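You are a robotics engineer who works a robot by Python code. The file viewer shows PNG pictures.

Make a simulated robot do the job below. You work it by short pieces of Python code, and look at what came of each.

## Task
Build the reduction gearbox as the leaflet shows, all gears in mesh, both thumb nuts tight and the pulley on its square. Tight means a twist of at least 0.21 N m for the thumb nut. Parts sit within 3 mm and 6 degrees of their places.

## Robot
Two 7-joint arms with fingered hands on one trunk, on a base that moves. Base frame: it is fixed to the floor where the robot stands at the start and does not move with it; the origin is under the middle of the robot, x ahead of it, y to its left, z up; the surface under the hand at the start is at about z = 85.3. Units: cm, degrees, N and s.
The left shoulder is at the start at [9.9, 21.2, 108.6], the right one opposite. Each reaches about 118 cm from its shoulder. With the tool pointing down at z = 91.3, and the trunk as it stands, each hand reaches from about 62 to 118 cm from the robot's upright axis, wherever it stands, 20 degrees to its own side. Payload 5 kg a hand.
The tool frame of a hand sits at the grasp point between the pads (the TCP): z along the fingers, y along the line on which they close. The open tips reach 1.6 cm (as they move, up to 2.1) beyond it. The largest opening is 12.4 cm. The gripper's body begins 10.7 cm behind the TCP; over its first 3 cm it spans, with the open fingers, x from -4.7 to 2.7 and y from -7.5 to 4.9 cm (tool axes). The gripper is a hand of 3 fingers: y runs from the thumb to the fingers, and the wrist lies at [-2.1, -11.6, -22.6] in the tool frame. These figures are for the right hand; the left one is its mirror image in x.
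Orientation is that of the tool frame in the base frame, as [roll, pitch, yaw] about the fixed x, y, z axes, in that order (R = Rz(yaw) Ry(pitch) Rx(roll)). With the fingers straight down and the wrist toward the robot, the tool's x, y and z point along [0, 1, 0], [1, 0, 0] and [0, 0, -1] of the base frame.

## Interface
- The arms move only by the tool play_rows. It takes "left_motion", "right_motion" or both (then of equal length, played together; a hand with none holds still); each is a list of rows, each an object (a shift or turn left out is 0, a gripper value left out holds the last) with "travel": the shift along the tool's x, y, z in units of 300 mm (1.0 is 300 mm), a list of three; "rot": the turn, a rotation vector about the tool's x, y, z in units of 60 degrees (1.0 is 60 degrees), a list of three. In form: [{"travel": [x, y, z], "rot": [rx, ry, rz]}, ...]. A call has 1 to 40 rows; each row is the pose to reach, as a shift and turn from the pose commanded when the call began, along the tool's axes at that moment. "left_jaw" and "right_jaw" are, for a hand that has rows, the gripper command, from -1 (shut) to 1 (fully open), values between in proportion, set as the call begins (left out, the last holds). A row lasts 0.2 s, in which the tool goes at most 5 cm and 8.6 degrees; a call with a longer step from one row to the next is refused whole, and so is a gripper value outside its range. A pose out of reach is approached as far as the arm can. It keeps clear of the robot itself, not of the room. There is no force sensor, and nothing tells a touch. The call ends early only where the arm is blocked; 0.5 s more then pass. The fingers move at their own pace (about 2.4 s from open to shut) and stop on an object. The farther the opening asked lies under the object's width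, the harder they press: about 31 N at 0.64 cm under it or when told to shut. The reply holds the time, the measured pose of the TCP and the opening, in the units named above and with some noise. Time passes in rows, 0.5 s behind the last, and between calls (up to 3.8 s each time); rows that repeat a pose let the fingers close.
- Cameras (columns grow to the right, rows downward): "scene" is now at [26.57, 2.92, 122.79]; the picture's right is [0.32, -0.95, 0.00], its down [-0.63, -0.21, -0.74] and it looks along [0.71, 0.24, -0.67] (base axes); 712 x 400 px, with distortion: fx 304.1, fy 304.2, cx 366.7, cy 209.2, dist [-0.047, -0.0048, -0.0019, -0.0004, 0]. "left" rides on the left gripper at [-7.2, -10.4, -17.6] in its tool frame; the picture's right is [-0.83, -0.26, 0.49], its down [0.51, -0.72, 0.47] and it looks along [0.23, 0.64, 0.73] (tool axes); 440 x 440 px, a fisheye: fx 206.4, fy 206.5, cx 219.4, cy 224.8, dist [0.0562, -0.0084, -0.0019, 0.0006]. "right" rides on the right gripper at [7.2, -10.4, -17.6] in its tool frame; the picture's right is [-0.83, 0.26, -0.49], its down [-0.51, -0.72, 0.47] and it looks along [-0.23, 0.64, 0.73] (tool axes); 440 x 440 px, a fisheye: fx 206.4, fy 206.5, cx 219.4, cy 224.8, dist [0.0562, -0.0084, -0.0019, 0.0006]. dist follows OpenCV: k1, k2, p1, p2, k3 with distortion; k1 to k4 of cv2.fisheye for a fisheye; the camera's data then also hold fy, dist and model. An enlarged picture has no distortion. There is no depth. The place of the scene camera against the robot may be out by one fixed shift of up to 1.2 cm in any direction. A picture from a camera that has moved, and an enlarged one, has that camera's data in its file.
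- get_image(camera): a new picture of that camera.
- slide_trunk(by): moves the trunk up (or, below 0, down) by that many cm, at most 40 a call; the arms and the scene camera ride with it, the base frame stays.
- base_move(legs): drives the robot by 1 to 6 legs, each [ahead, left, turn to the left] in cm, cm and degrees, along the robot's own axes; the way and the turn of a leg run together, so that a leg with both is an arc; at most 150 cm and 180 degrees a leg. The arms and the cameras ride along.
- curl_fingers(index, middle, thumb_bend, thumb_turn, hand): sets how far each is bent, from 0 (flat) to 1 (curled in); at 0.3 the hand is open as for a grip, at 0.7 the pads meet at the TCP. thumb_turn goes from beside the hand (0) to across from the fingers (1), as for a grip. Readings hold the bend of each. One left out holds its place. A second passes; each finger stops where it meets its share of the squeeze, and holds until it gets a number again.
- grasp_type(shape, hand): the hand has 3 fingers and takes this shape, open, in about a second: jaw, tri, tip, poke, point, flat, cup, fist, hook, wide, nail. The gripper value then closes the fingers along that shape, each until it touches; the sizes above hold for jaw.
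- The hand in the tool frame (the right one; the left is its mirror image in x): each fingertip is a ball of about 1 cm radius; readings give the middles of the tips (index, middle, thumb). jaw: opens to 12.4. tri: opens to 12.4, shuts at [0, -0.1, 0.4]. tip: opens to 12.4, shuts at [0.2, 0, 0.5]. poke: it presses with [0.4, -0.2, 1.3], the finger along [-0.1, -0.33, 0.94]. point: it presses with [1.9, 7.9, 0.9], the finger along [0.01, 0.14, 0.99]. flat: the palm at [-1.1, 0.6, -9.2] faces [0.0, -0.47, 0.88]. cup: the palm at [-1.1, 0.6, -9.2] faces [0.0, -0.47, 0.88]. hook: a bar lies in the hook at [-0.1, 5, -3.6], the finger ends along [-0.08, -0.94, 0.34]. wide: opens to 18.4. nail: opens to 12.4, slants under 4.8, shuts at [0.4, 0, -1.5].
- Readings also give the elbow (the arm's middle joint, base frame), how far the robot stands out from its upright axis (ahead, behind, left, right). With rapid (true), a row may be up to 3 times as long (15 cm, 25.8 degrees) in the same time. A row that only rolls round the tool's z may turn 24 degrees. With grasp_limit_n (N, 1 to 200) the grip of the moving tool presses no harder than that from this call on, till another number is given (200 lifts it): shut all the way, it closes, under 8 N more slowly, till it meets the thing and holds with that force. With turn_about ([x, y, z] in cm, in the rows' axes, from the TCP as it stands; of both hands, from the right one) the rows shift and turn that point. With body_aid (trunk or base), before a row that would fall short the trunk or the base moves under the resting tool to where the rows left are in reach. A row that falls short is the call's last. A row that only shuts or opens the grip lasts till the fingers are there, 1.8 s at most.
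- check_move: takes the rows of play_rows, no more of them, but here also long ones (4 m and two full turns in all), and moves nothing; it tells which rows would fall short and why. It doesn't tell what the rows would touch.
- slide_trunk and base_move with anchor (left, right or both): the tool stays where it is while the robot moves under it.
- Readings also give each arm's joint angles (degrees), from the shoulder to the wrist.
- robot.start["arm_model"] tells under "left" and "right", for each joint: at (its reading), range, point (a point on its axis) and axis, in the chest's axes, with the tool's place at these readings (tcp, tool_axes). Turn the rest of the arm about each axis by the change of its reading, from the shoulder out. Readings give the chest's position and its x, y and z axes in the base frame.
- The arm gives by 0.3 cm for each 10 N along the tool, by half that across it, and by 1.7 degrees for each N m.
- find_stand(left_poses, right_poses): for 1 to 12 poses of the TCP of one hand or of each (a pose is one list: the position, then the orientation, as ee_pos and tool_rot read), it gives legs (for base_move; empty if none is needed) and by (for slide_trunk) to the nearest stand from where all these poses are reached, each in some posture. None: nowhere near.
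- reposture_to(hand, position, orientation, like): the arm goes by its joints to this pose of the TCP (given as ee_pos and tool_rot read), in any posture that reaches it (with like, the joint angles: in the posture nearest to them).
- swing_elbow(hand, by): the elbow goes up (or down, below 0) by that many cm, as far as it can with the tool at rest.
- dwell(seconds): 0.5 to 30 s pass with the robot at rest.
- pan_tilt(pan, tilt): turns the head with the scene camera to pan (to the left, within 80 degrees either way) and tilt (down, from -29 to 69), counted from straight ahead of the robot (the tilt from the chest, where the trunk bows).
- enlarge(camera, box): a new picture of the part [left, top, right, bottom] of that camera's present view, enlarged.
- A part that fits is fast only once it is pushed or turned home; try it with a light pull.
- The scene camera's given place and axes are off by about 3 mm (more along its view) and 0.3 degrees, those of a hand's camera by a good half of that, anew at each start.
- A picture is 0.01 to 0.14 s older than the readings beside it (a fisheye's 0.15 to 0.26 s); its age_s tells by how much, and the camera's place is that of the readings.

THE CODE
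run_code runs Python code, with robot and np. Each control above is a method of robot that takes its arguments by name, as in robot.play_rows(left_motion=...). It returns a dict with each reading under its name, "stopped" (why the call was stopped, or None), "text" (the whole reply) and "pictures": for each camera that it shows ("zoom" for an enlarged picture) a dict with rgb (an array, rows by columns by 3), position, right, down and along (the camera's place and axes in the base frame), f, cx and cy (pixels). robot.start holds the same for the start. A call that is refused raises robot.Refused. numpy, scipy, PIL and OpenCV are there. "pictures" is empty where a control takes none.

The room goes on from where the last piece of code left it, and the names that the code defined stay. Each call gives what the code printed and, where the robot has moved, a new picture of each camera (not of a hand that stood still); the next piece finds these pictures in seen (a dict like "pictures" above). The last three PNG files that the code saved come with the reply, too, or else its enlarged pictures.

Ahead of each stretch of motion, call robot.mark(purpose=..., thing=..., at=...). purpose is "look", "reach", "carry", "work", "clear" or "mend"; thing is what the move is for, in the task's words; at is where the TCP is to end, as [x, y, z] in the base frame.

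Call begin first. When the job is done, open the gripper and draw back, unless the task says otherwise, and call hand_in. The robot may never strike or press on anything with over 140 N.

Request:
begin()

```text
The code runs in /workdir/runs/start0.
time: 0.0
left_ee_pos: [55.32, 48.43, 111.57]
left_tool_rot: [180.0, 0.0, 90.1]
left_opening: 12.38
left_shape: jaw
left_bend: [0.3, 0.3, 0.3, 0.97]
left_fingertips: [[-0.95, 7.12, 0.42], [1.54, 7.04, 0.47], [0.02, -7.16, 0.23]]
left_joint angles: [45.5, 86.5, 29.7, 121.0, 88.4, -93.2, 29.3]
left_elbow: [13.17, 68.72, 107.81]
right_ee_pos: [83.4, -17.36, 121.52]
right_tool_rot: [179.9, 0.0, 90.0]
right_opening: 12.33
right_shape: jaw
right_bend: [0.3, 0.3, 0.3, 0.97]
right_fingertips: [[0.96, 7.13, 0.44], [-1.55, 7.21, 0.49], [-0.08, -7.22, 0.21]]
right_joint angles: [123.6, 26.7, -36.8, 87.8, 49.7, -115.2, 34.9]
right_elbow: [53.62, -40.88, 109.61]
trunk travel left (down, up): [-27.5, 28.8]
robot x, y, heading: [-0.02, 0.13, 0.0]
stands out: [92.9, 29.7, 77.1, 50.2]
chest position: [8.19, 0.09, 109.77]
chest axes: [[0.8074, 0.0, -0.59], [0.0, 1.0, 0.0], [0.59, 0.0, 0.8074]]
head pan, tilt: [18.4, 41.9]
at 0 s; pictures: scene, right, left
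```

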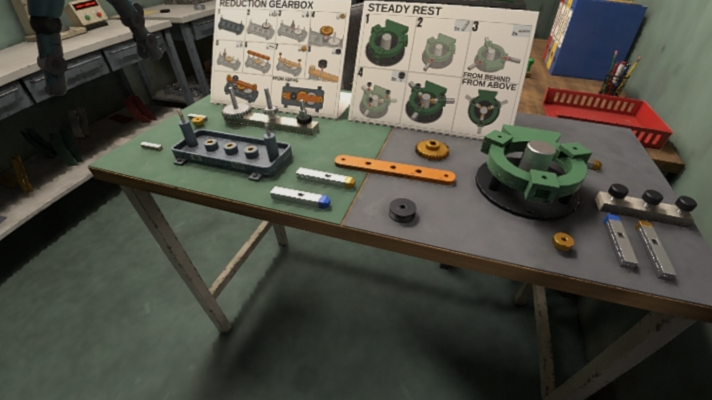

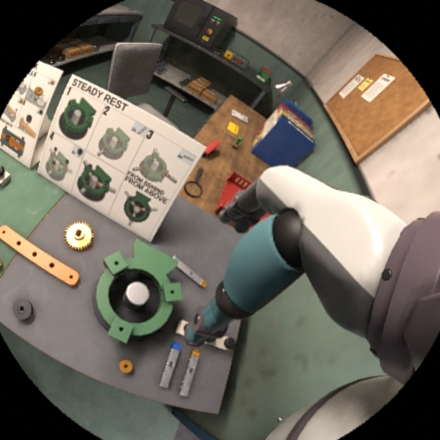

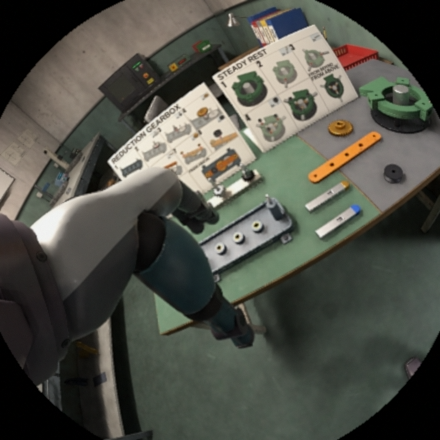

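```python
print(robot.start.keys())
for k,v in robot.start['pictures'].items():
    print(k,{a:(b if a!='rgb' else b.shape) for a,b in v.items()})
print(robot.start['arm_model'])
r=robot.enlarge(camera='scene',box=[205,0,355,120])
print(r['text'])
print({a:(b if a!='rgb' else b.shape) for a,b in r['pictures']['zoom'].items()})
r=robot.enlarge(camera='scene',box=[130,80,330,200])
```

```text
dict_keys(['stopped', 'text', 'time', 'left_ee_pos', 'left_tool_rot', 'left_opening', 'left_shape', 'left_bend', 'left_fingertips', 'left_joint angles', 'left_elbow', 'right_ee_pos', 'right_tool_rot', 'right_opening', 'right_shape', 'right_bend', 'right_fingertips', 'right_joint angles', 'right_elbow', 'trunk travel left (down, up)', 'robot x, y, heading', 'stands out', 'chest position', 'chest axes', 'head pan, tilt', 'pictures', 'arm_model'])
scene {'position': array([ 26.57,   2.92, 122.79]), 'right': array([ 0.3159, -0.9488,  0.    ]), 'down': array([-0.633 , -0.2107, -0.7449]), 'along': array([ 0.7067,  0.2353, -0.6672]), 'f': 304.1, 'cx': 366.7, 'cy': 209.2, 'fy': 304.2, 'dist': array([-0.047 , -0.0048, -0.0019, -0.0004,  0.    ]), 'model': 'radial', 'age_s': 0.102, 'rgb': (400, 712, 3)}
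right {'position': array([ 72.87, -10.17, 139.2 ]), 'right': array([ 0.2628, -0.8295,  0.4929]), 'down': array([-0.7214, -0.5081, -0.4706]), 'along': array([ 0.6407, -0.2318, -0.7319]), 'f': 206.4, 'cx': 219.4, 'cy': 224.8, 'fy': 206.5, 'dist': array([ 0.0562, -0.0084, -0.0019,  0.0006]), 'model': 'fisheye', 'age_s': 0.172, 'rgb': (440, 440, 3)}
left {'position': array([ 45.02,  41.12, 129.15]), 'right': array([-0.261 , -0.8311, -0.491 ]), 'down': array([-0.7222,  0.5056, -0.4719]), 'along': array([ 0.6406,  0.2314, -0.7322]), 'f': 206.4, 'cx': 219.4, 'cy': 224.8, 'fy': 206.5, 'dist': array([ 0.0562, -0.0084, -0.0019,  0.0006]), 'model': 'fisheye', 'age_s': 0.203, 'rgb': (440, 440, 3)}
{'left': {'at': [45.47, 86.54, 29.67, 121.01, 88.39, -93.25, 29.33], 'range': [[-66.0, 170.0], [-23.0, 147.0], [-147.0, 147.0], [2.0, 144.0], [-164.0, 164.0], [-115.0, 115.0], [-172.0, 172.0]], 'point': [[2.0, 12.79, 0.0], [2.0, 21.17, 0.0], [2.62, 35.5, -0.61], [4.98, 69.03, 1.45], [8.39, 65.25, 15.11], [14.34, 50.58, 40.62], [19.6, 50.58, 39.03]], 'axis': [[0.0, -1.0, 0.0], [0.7012, 0.0, 0.7129], [-0.043, -0.9982, 0.0423], [0.9654, -0.0524, -0.2553], [-0.1982, 0.4887, -0.8496], [-0.1421, -0.872, -0.4684], [-0.957, 0.0002, 0.29]], 'slides': [False, False, False, False, False, False, False], 'tcp': [36.99, 48.44, 29.24], 'tool_axes': [[0.0001, 1.0, -0.0004], [0.8076, 0.0001, 0.5897], [0.5897, -0.0003, -0.8076]]}, 'right': {'at': [123.65, 26.67, -36.77, 87.83, 49.74, -115.17, 34.88], 'range': [[-66.0, 170.0], [-23.0, 147.0], [-147.0, 147.0], [2.0, 144.0], [-164.0, 164.0], [-115.0, 115.0], [-172.0, 172.0]], 'point': [[2.0, -12.8, 0.0], [2.0, -21.17, 0.0], [12.68, -27.62, 7.11], [36.8, -40.73, 26.62], [36.78, -35.1, 40.07], [31.02, -19.56, 65.11], [36.29, -19.56, 63.51]], 'axis': [[0.0, -1.0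, 0.0], [0.5541, 0.0, -0.8324], [0.7439, -0.4489, 0.4951], [-0.631, -0.7158, 0.2991], [-0.1918, 0.5175, 0.8339], [0.1657, -0.8204, 0.5473], [0.9571, 0.0, -0.2898]], 'slides': [False, False, False, False, False, False, False], 'tcp': [53.68, -17.42, 53.73], 'tool_axes': [[0.0001, 1.0, 0.0001], [0.8075, -0.0001, 0.5899], [0.5899, 0.0, -0.8075]]}}
3.12 times; it has an f, cx and cy of its own
{'position': array([ 26.57,   2.92, 122.79]), 'right': array([ 0.3159, -0.9488,  0.    ]), 'down': array([-0.633 , -0.2107, -0.7449]), 'along': array([ 0.7067,  0.2353, -0.6672]), 'f': 948.1, 'cx': 636.1, 'cy': 676.2, 'age_s': 0.102, 'rgb': (398, 712, 3)}
at 0 s; pictures: 002_zoom.png, 003_zoom.png
```

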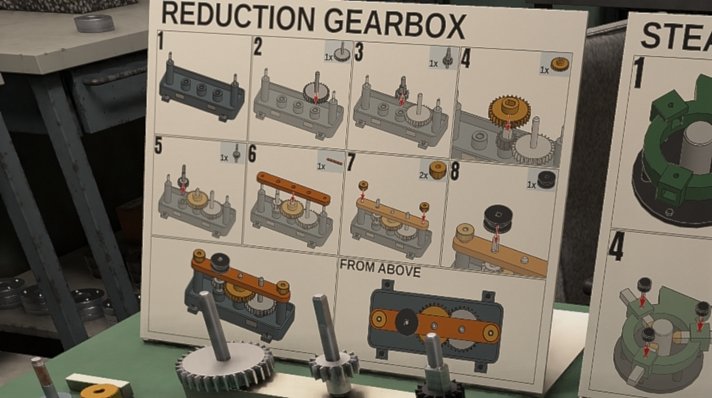

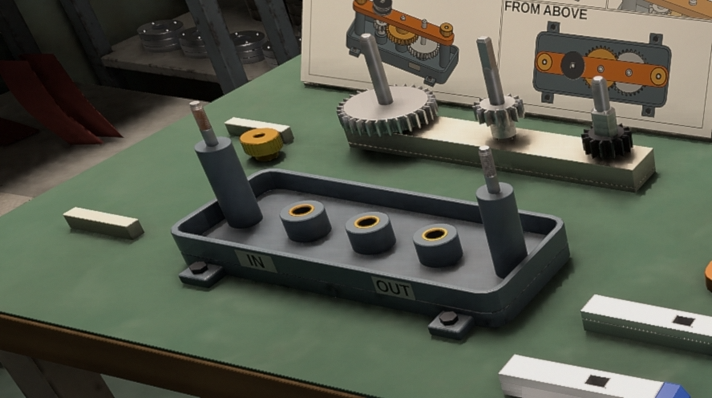

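```python
from PIL import Image
import cv2
def Z(cam,box):
    return robot.enlarge(camera=cam,box=box)['pictures']['zoom']
def save(a,name,s=1):
    a=np.asarray(a)
    if s!=1: a=cv2.resize(a,None,fx=s,fy=s,interpolation=cv2.INTER_CUBIC)
    Image.fromarray(a).save(name)
a=Z('scene',[208,8,290,48]); b=Z('scene',[275,8,357,52]); c=Z('scene',[208,40,290,80])
save(a['rgb'],'a.png',1.6);save(b['rgb'],'b.png',1.6);save(c['rgb'],'c.png',1.6)
```

```text
at 0 s; pictures: a.png, b.png, c.png
```

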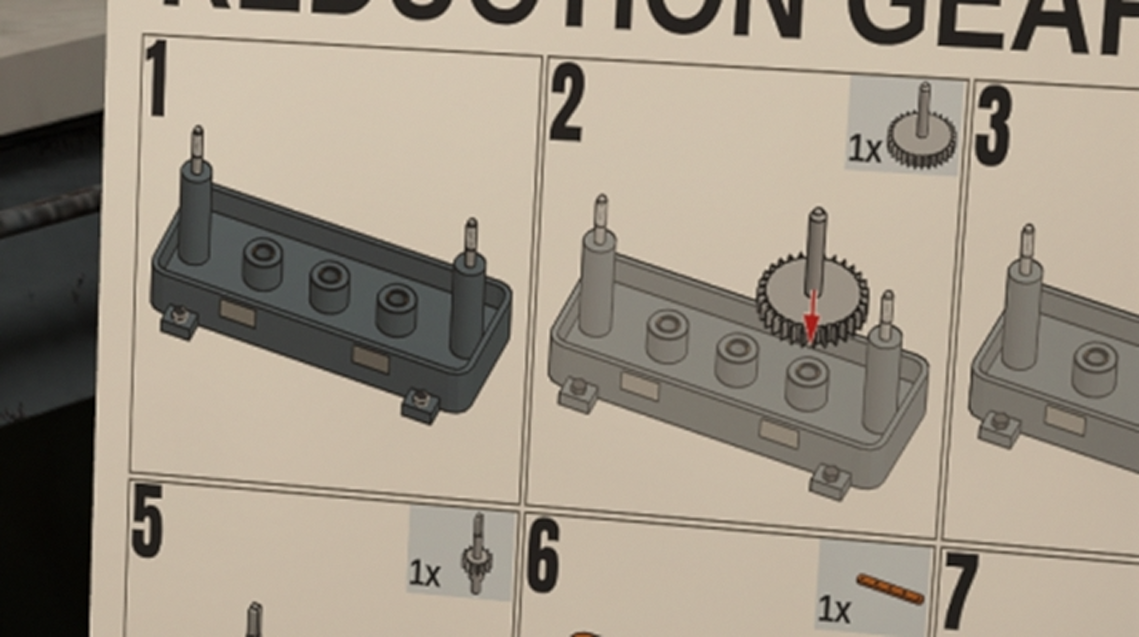

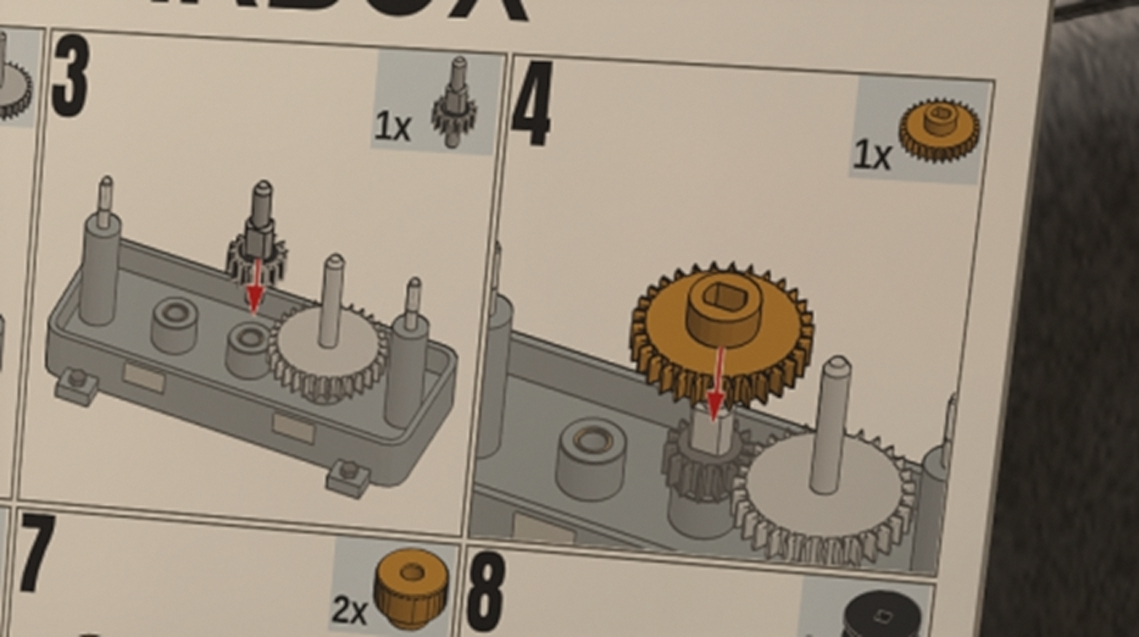

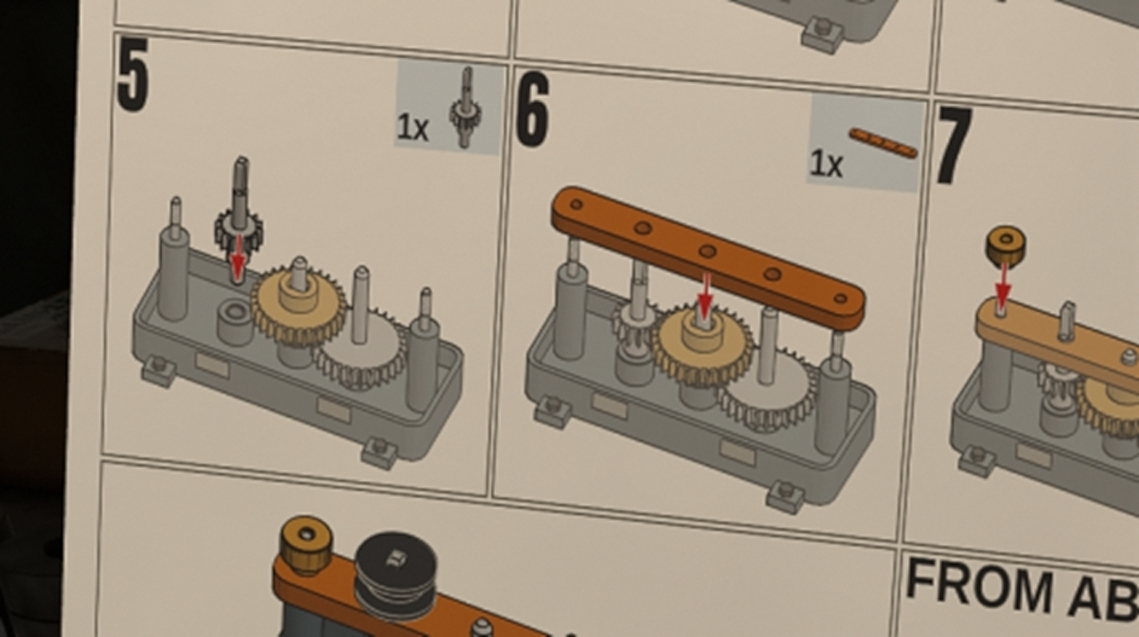

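```python
a=Z('scene',[270,42,352,85]); b=Z('scene',[208,68,282,108]); c=Z('scene',[268,72,345,115])
save(a['rgb'],'a.png',1.6);save(b['rgb'],'b.png',1.6);save(c['rgb'],'c.png',1.6)
```

```text
at 0 s; pictures: a.png, b.png, c.png
```

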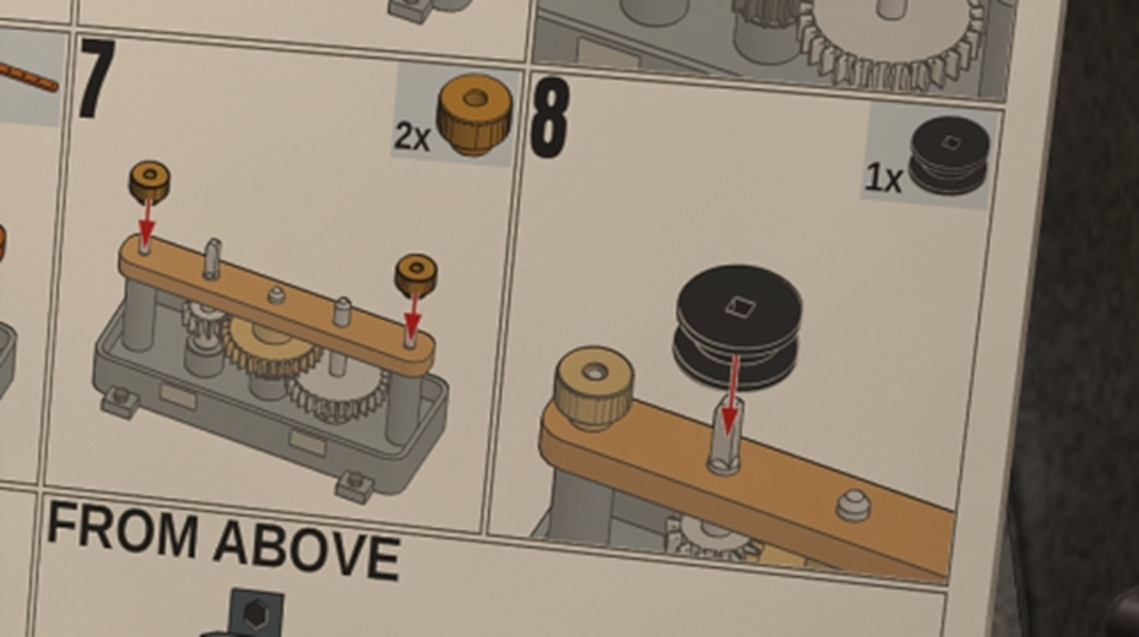

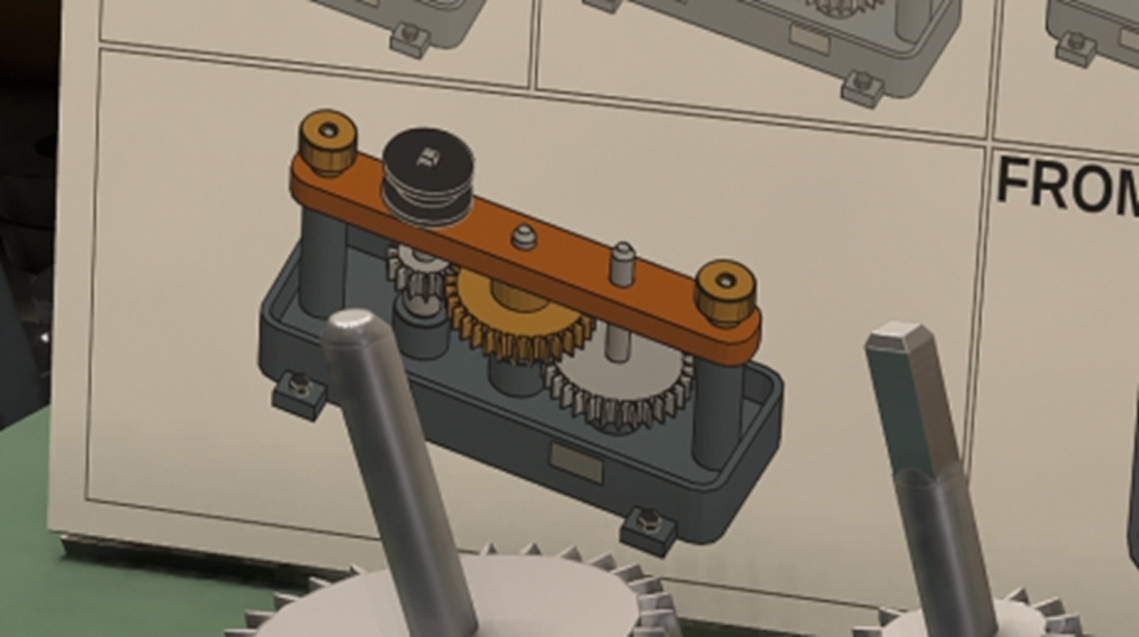

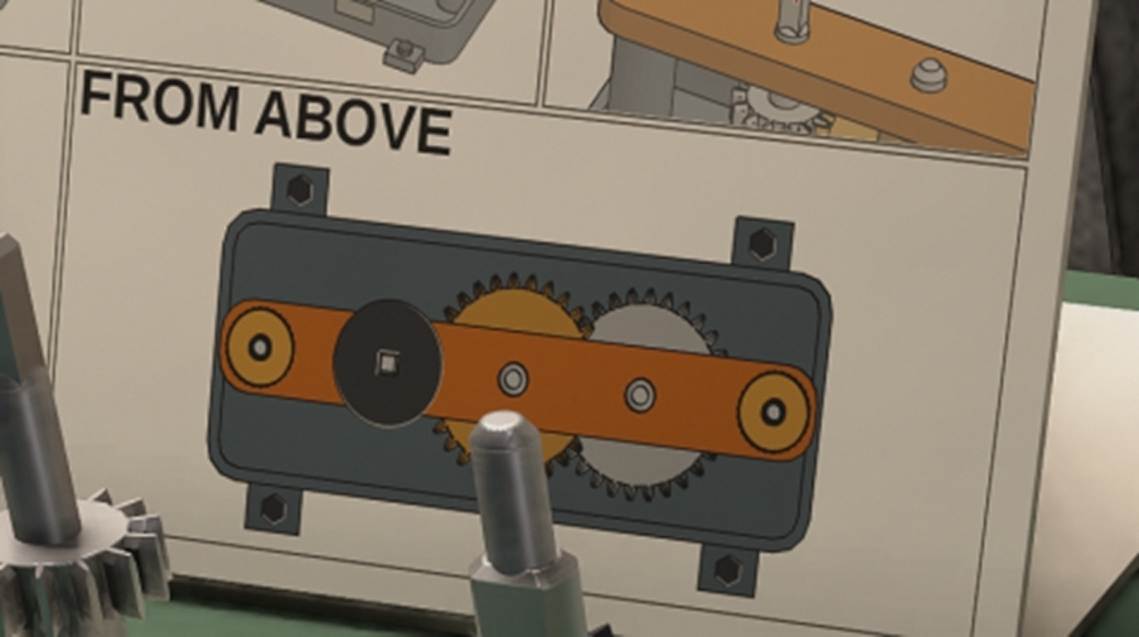

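```python
a=Z('scene',[325,125,470,235]); b=Z('scene',[215,75,330,145]); c=Z('scene',[520,140,712,290])
save(a['rgb'],'a.png',1.6);save(b['rgb'],'b.png',1.6);save(c['rgb'],'c.png',1.6)
```

```text
at 0 s; pictures: a.png, b.png, c.png
```

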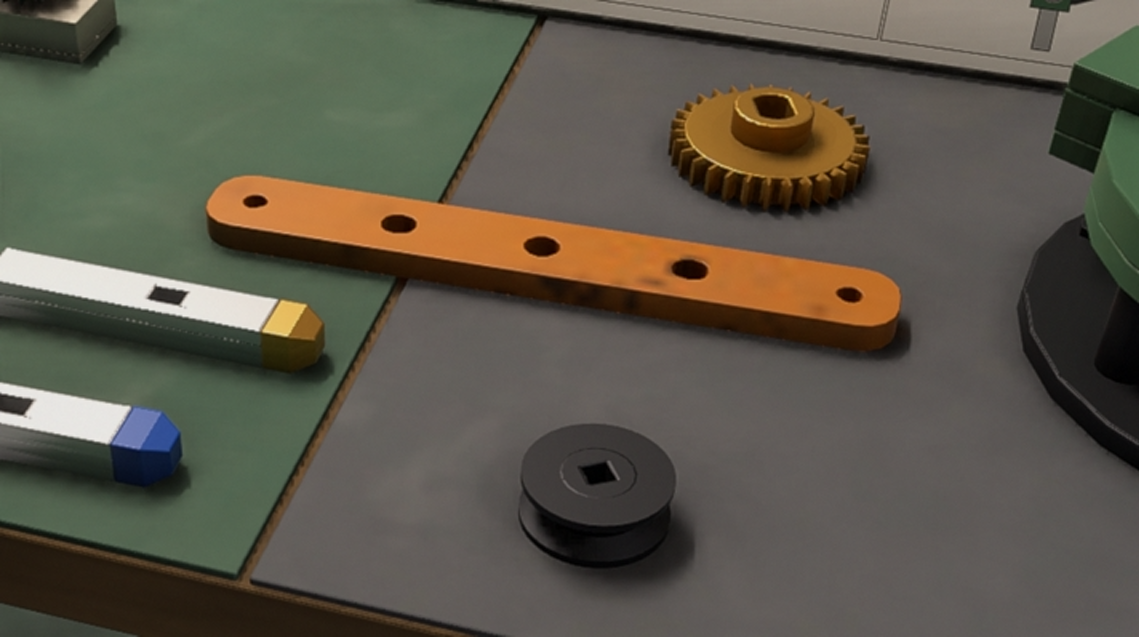

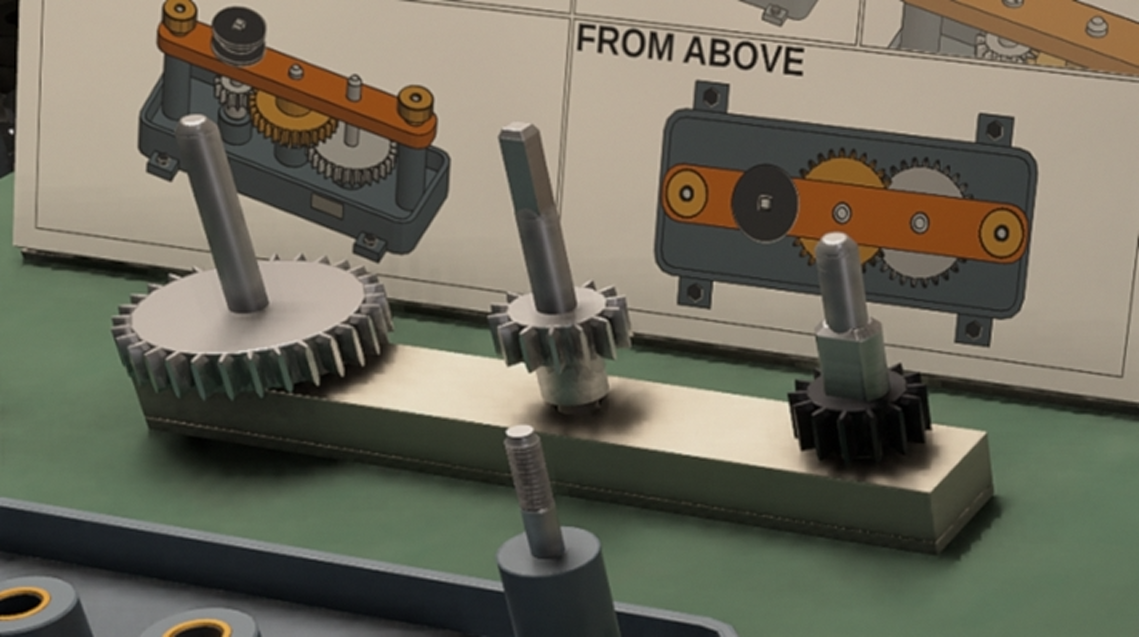

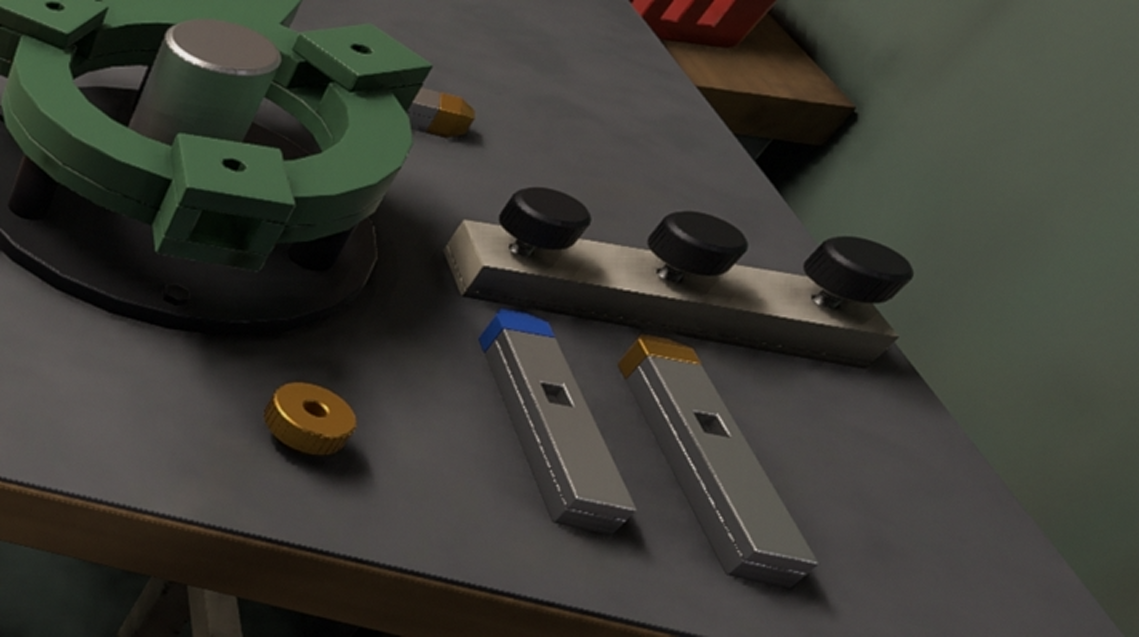

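```python
from scipy.spatial.transform import Rotation as Rot
from scipy.optimize import least_squares
def camR(p): return np.array([p['right'],p['down'],p['along']])
def ray(p,u,v):
    K=np.array([[p['f'],0,p['cx']],[0,p.get('fy',p['f']),p['cy']],[0,0,1.]])
    pt=np.array([[[u,v]]],float)
    m=p.get('model')
    if m=='fisheye':
        x=(u-p['cx'])/p['f']; y=(v-p['cy'])/p['fy']; rd=np.hypot(x,y); th=rd
        k=p['dist']
        for i in range(30):
            th=rd/(1+k[0]*th**2+k[1]*th**4+k[2]*th**6+k[3]*th**8)
        d=np.array([x/rd*np.sin(th),y/rd*np.sin(th),np.cos(th)])
    elif m=='radial':
        q=cv2.undistortPoints(pt,K,np.array(p['dist']))[0,0]; d=np.array([q[0],q[1],1])
    else:
        d=np.array([(u-p['cx'])/p['f'],(v-p['cy'])/p.get('fy',p['f']),1])
    d=camR(p).T@d
    return np.array(p['position'],float),d/np.linalg.norm(d)
def proj(p,P):
    P=np.atleast_2d(np.array(P,float)); c=(P-p['position'])@np.linalg.inv(camR(p).T).T
    m=p.get('model'); fy=p.get('fy',p['f'])
    if m=='fisheye':
        r=np.hypot(c[:,0],c[:,1]); th=np.arctan2(r,c[:,2]); k=p['dist']
        rd=th*(1+k[0]*th**2+k[1]*th**4+k[2]*th**6+k[3]*th**8)
        x=c[:,0]/r*rd; y=c[:,1]/r*rd
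    else:
        x=c[:,0]/c[:,2]; y=c[:,1]/c[:,2]
        if m=='radial':
            k1,k2,p1,p2,k3=p['dist']; r2=x*x+y*y; s=1+k1*r2+k2*r2**2+k3*r2**3
            x,y=x*s+2*p1*x*y+p2*(r2+2*x*x), y*s+p1*(r2+2*y*y)+2*p2*x*y
    o=np.stack([p['f']*x+p['cx'],fy*y+p['cy']],1)
    return o if len(o)>1 else o[0]
def onz(p,u,v,z):
    o,d=ray(p,u,v); return o+d*(z-o[2])/d[2]
def tri(obs):
    A=np.zeros((3,3));b=np.zeros(3);rs=[]
    for p,u,v in obs:
        o,d=ray(p,u,v);M=np.eye(3)-np.outer(d,d);A+=M;b+=M@o;rs.append((o,M))
    X=np.linalg.solve(A,b)
    return X,[round(float(np.linalg.norm(M@(X-o))),2) for o,M in rs]
np.set_printoptions(precision=2,suppress=True)
S0=robot.start['pictures']
L1=Z('left',[190,160,310,290]); L2=Z('left',[295,105,415,245]); R1=Z('right',[0,200,140,380])
for q in (L1,L2,R1): print({a:(b if a!='rgb' else b.shape) for a,b in q.items()})
save(L1['rgb'],'a.png',2);save(L2['rgb'],'b.png',2);save(R1['rgb'],'c.png',2)
```

```text
{'position': array([ 45.02,  41.12, 129.15]), 'right': array([-0.26, -0.83, -0.49]), 'down': array([-0.72,  0.51, -0.47]), 'along': array([ 0.64,  0.23, -0.73]), 'f': 641.3, 'cx': 113.8, 'cy': 219.3, 'age_s': 0.203, 'rgb': (440, 440, 3)}
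{'position': array([ 45.02,  41.12, 129.15]), 'right': array([-0.26, -0.83, -0.49]), 'down': array([-0.72,  0.51, -0.47]), 'along': array([ 0.64,  0.23, -0.73]), 'f': 388.7, 'cx': -148.4, 'cy': 373.9, 'age_s': 0.203, 'rgb': (440, 440, 3)}
{'position': array([ 72.87, -10.17, 139.2 ]), 'right': array([ 0.26, -0.83,  0.49]), 'down': array([-0.72, -0.51, -0.47]), 'along': array([ 0.64, -0.23, -0.73]), 'f': 189.0, 'cx': 405.2, 'cy': 34.4, 'age_s': 0.172, 'rgb': (440, 440, 3)}
at 0 s; pictures: a.png, b.png, c.png
```

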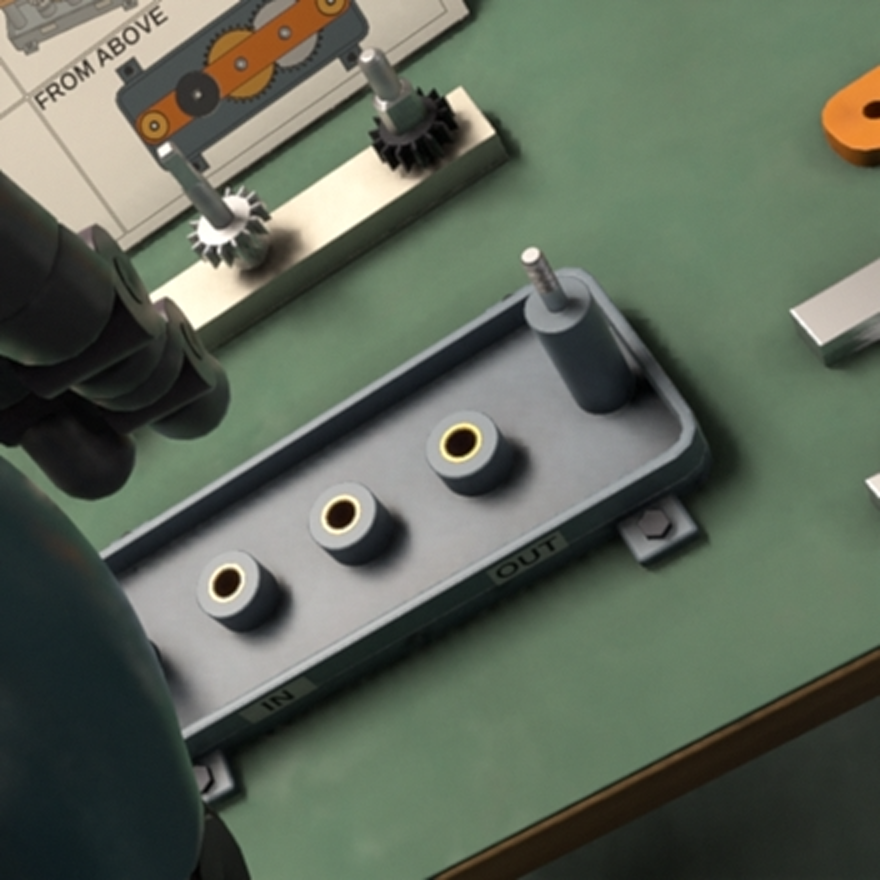

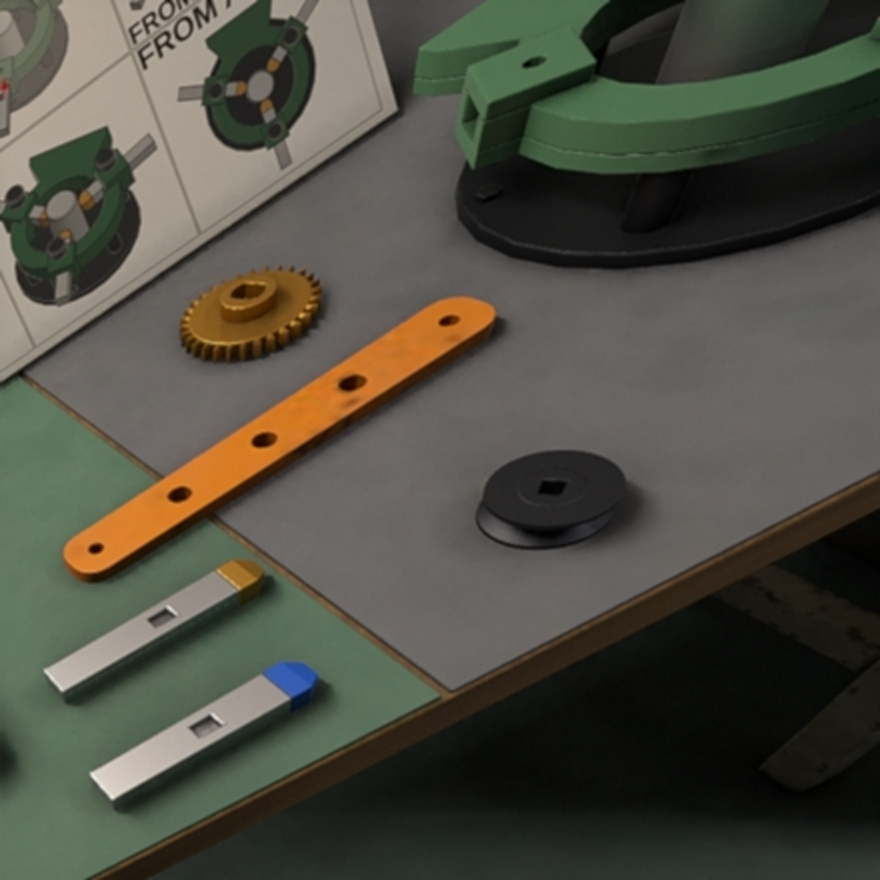

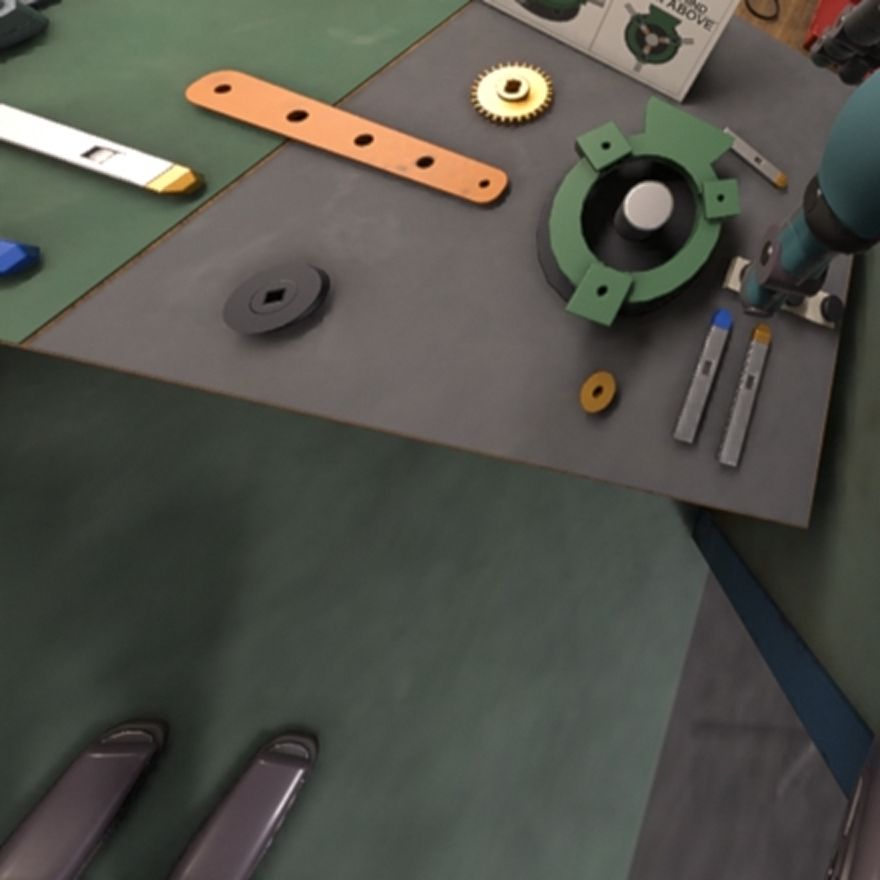

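```python
SA=Z('scene',[325,125,470,235]); SB=Z('scene',[215,75,330,145]); SC=Z('scene',[520,140,712,290]); SD=Z('scene',[130,80,330,200])
def o(p,u,v,s): return (p,(u+.5)/s-.5,(v+.5)/s-.5)
pts={
'bar1':[o(SA,255,201,1.6),o(L2,96,548,2),o(R1,223,89,2)],
'bar2':[o(SA,399,224,1.6),o(L2,179,494,2),o(R1,297,116,2)],
'bar3':[o(SA,541,246,1.6),o(L2,264,440,2),o(R1,364,140,2)],
'bar4':[o(SA,690,269,1.6),o(L2,352,383,2),o(R1,425,162,2)],
'bar5':[o(SA,849,295,1.6),o(L2,449,320,2),o(R1,484,184,2)],
'pulley':[o(SA,598,474,1.6),o(L2,552,487,2),o(R1,274,297,2)],
'wheel':[o(SA,773,106,1.6),o(L2,248,291,2),o(R1,513,86,2)],
'nutR':[o(SC,316,408,1.6),o(R1,598,391,2)],
'bIN':[o(SD,301,209,1),o(L1,226,582,2)],
'bMID':[o(SD,367,221,1),o(L1,341,514,2)],
'bOUT':[o(SD,435,234,1),o(L1,461,442,2)],
'studR':[o(SB,520,431,1.6),o(L1,531,256,2)],
'inTop':[o(SB,517,128,1.6),o(L1,166,150,2)],
'midTop':[o(SB,835,239,1.6),o(L1,370,56,2)],
}
for k,v in pts.items(): print(k,*tri(v))
print('hand only')
for k,v in pts.items():
    if len(v)==3: print(k,*tri(v[1:]))
```

```text
bar1 [79.43 25.61 86.43] [0.41, 0.31, 0.18]
bar2 [79.73 19.94 86.42] [0.39, 0.31, 0.16]
bar3 [80.03 14.47 86.38] [0.4, 0.32, 0.19]
bar4 [80.33  8.99 86.37] [0.36, 0.31, 0.19]
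bar5 [80.6   3.27 86.36] [0.39, 0.33, 0.17]
pulley [67.61  9.38 86.94] [0.42, 0.35, 0.17]
wheel [90.79  7.83 87.65] [0.36, 0.31, 0.22]
nutR [ 68.33 -17.54  86.4 ] [0.01, 0.01]
bIN [73.63 56.12 88.69] [0.29, 0.29]
bMID [73.73 50.68 88.67] [0.28, 0.28]
bOUT [73.85 45.26 88.61] [0.3, 0.3]
studR [73.88 39.65 95.74] [0.27, 0.27]
inTop [89.87 49.91 95.78] [0.25, 0.25]
midTop [90.05 40.57 93.77] [0.21, 0.21]
hand only
bar1 [79.52 25.38 86.64] [0.07, 0.07]
bar2 [79.8  19.75 86.67] [0.07, 0.07]
bar3 [80.09 14.27 86.62] [0.11, 0.11]
bar4 [80.37  8.84 86.64] [0.12, 0.12]
bar5 [80.63  3.15 86.69] [0.11, 0.11]
pulley [67.73  9.19 87.21] [0.09, 0.09]
wheel [90.78  7.68 87.92] [0.15, 0.15]
at 0 s; pictures: 017_zoom.png, 018_zoom.png, 019_zoom.png
```

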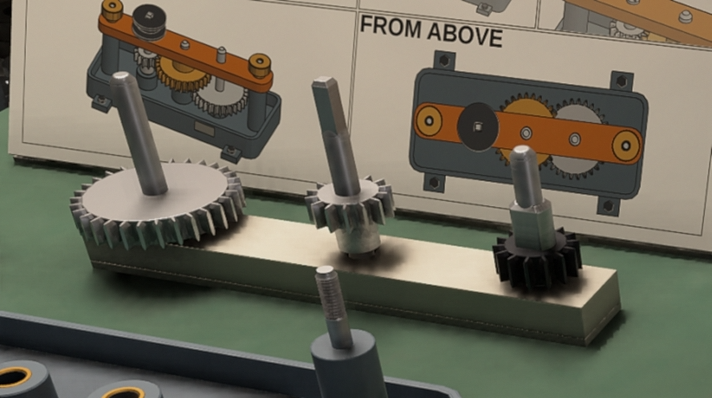

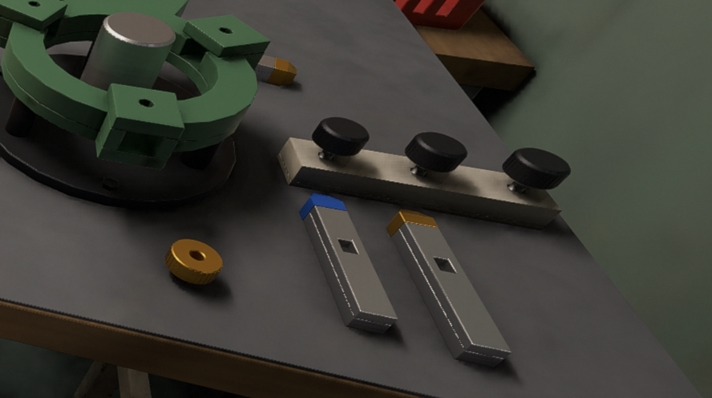

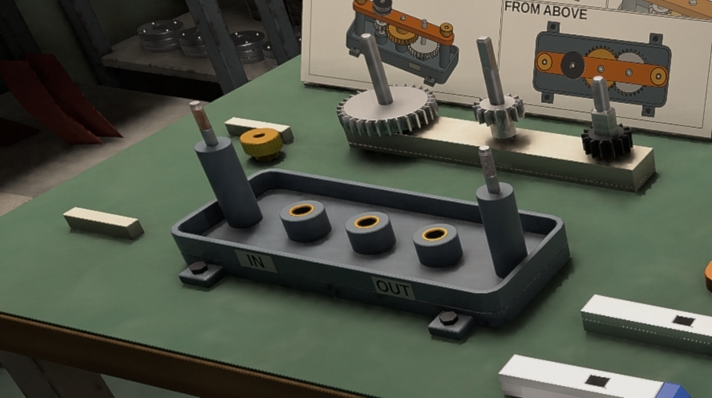

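```python
cur=dict(S0)
def ZP(cam,P,half,pic=None):
    p=pic or cur[cam]
    P=np.array(P,float)
    pts=np.array([P+half*np.array(d) for d in [p['right'],-p['right'],p['down']*(0.56 if cam=='scene' else 1),-p['down']*(0.56 if cam=='scene' else 1)]])
    uv=proj(p,pts); c=proj(p,P)
    H,W=p['rgb'].shape[:2]
    hw=max(np.abs(uv[:,0]-c[0]).max(),6); hh=max(np.abs(uv[:,1]-c[1]).max(),4)
    box=[max(0,c[0]-hw),max(0,c[1]-hh),min(W,c[0]+hw),min(H,c[1]+hh)]
    return Z(cam,[int(round(b)) for b in box])
A=ZP('scene',[89.8,59.3,92],10); B=ZP('scene',[89.9,49.9,92],9); C=ZP('scene',[90,40.6,90.5],8)
for q in (A,B,C): print(q['f'],q['cx'],q['cy'])
save(A['rgb'],'a.png',2);save(B['rgb'],'b.png',2);save(C['rgb'],'c.png',2)
g=robot.get_image(camera='left'); print(g['text']); print(g['pictures']['left']['position'],g['pictures']['left']['right'].tolist())
g=robot.get_image(camera='left'); print(g['text']); print(g['pictures']['left']['position'],g['pictures']['left']['right'].tolist())
print(g.keys())
```

```text
2670.6 1501.6 1185.0
2971.1 1317.4 1251.6
3286.7 1044.6 1250.0
taken
[ 45.02  41.12 129.15] [-0.261, -0.8311, -0.491]
taken
[ 45.02  41.12 129.15] [-0.261, -0.8311, -0.491]
dict_keys(['stopped', 'text', 'taken', 'pictures'])
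at 0 s; pictures: a.png, b.png, c.png
```

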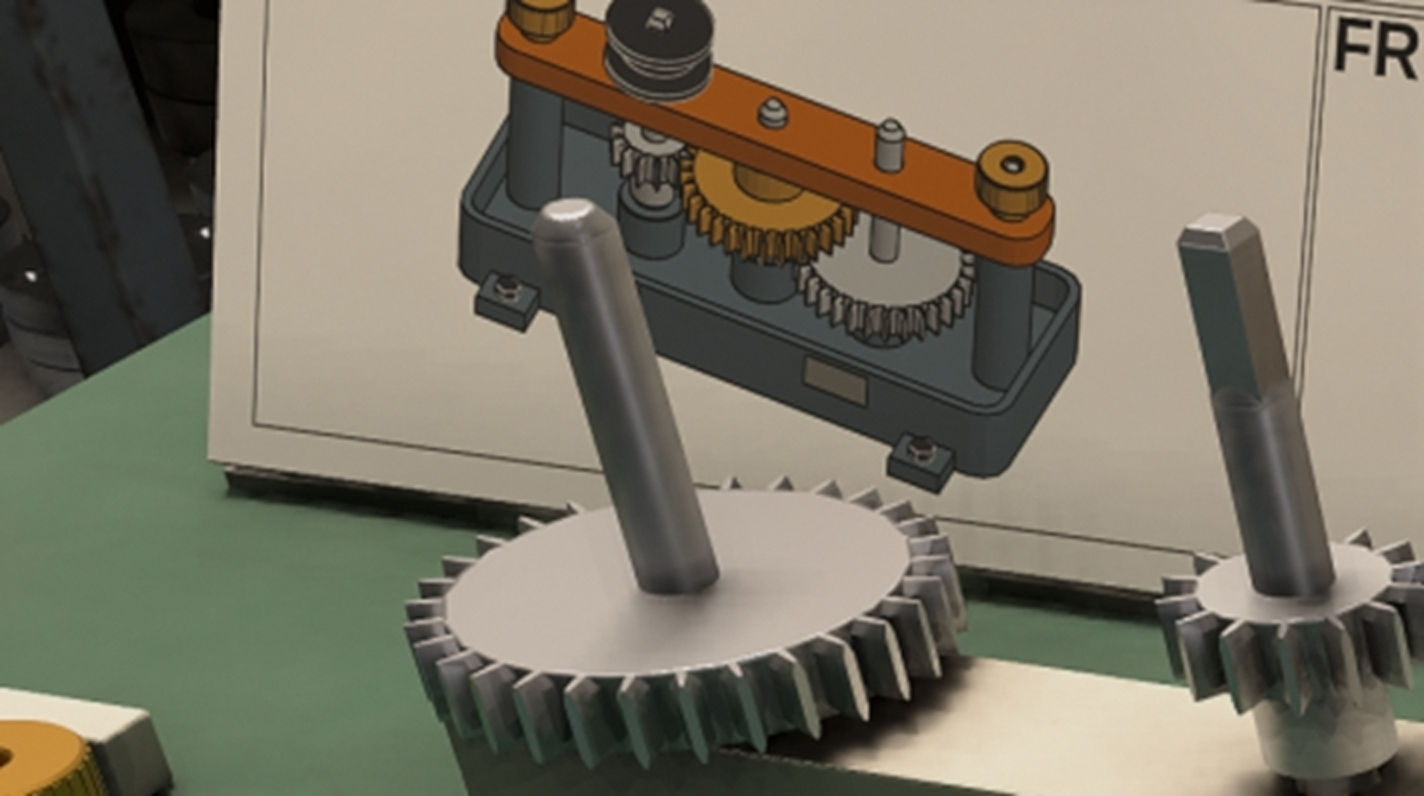

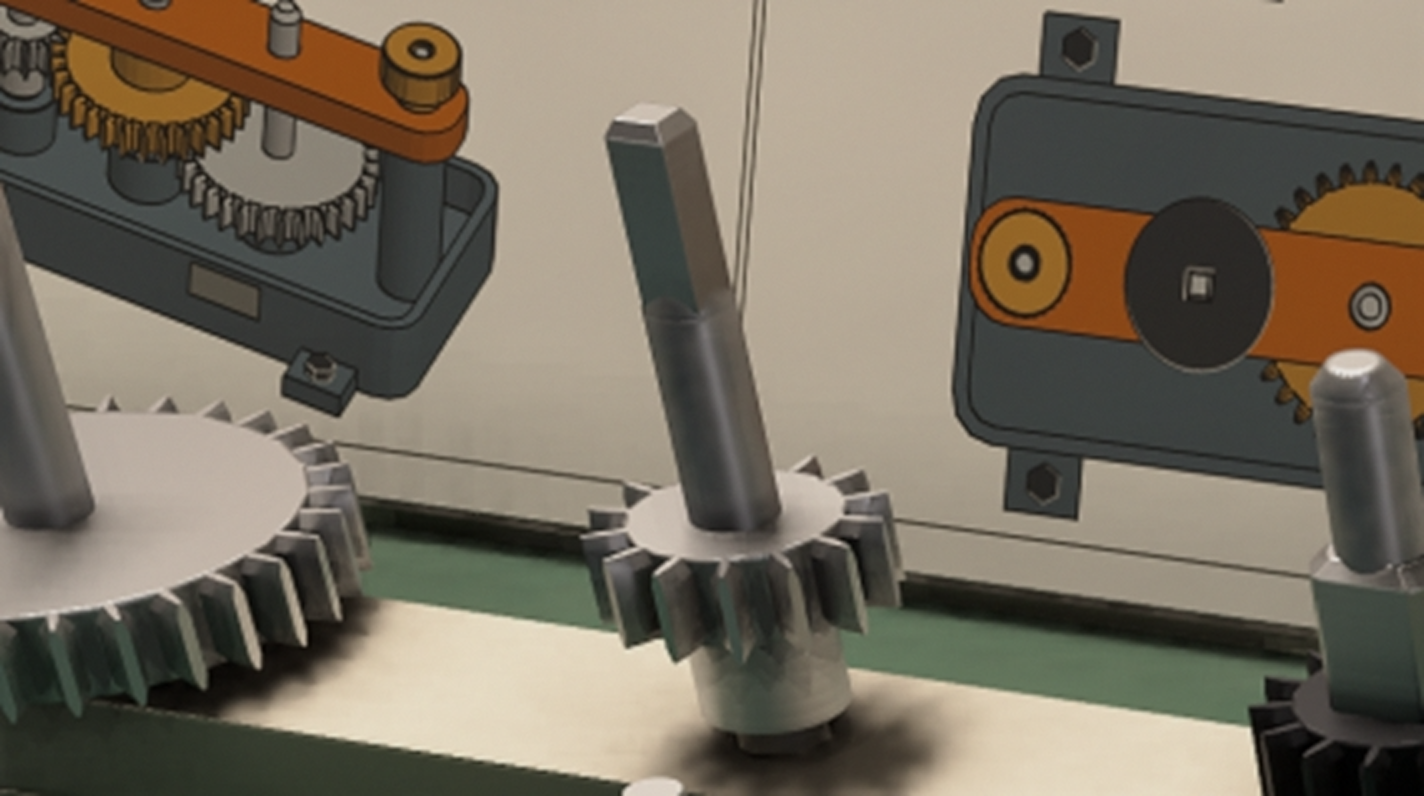

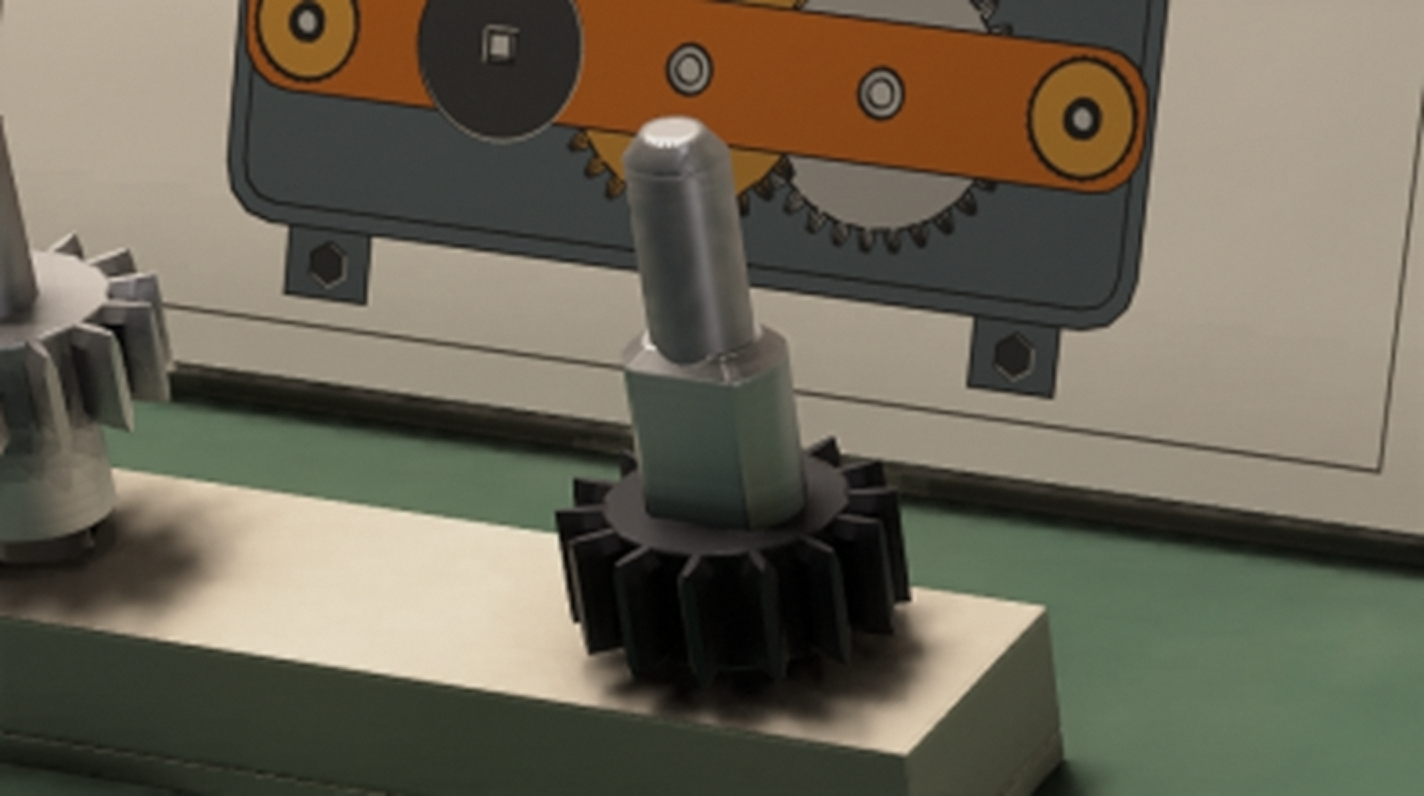

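```python
OUTp,INp,MIDp=A,B,C
D=ZP('scene',[73.6,58,91],11); E=ZP('scene',[73.8,44,91],10); F=Z('scene',[170,95,240,135])
save(D['rgb'],'a.png',2);save(E['rgb'],'b.png',2);save(F['rgb'],'c.png',2)
```

```text
at 0 s; pictures: a.png, b.png, c.png
```

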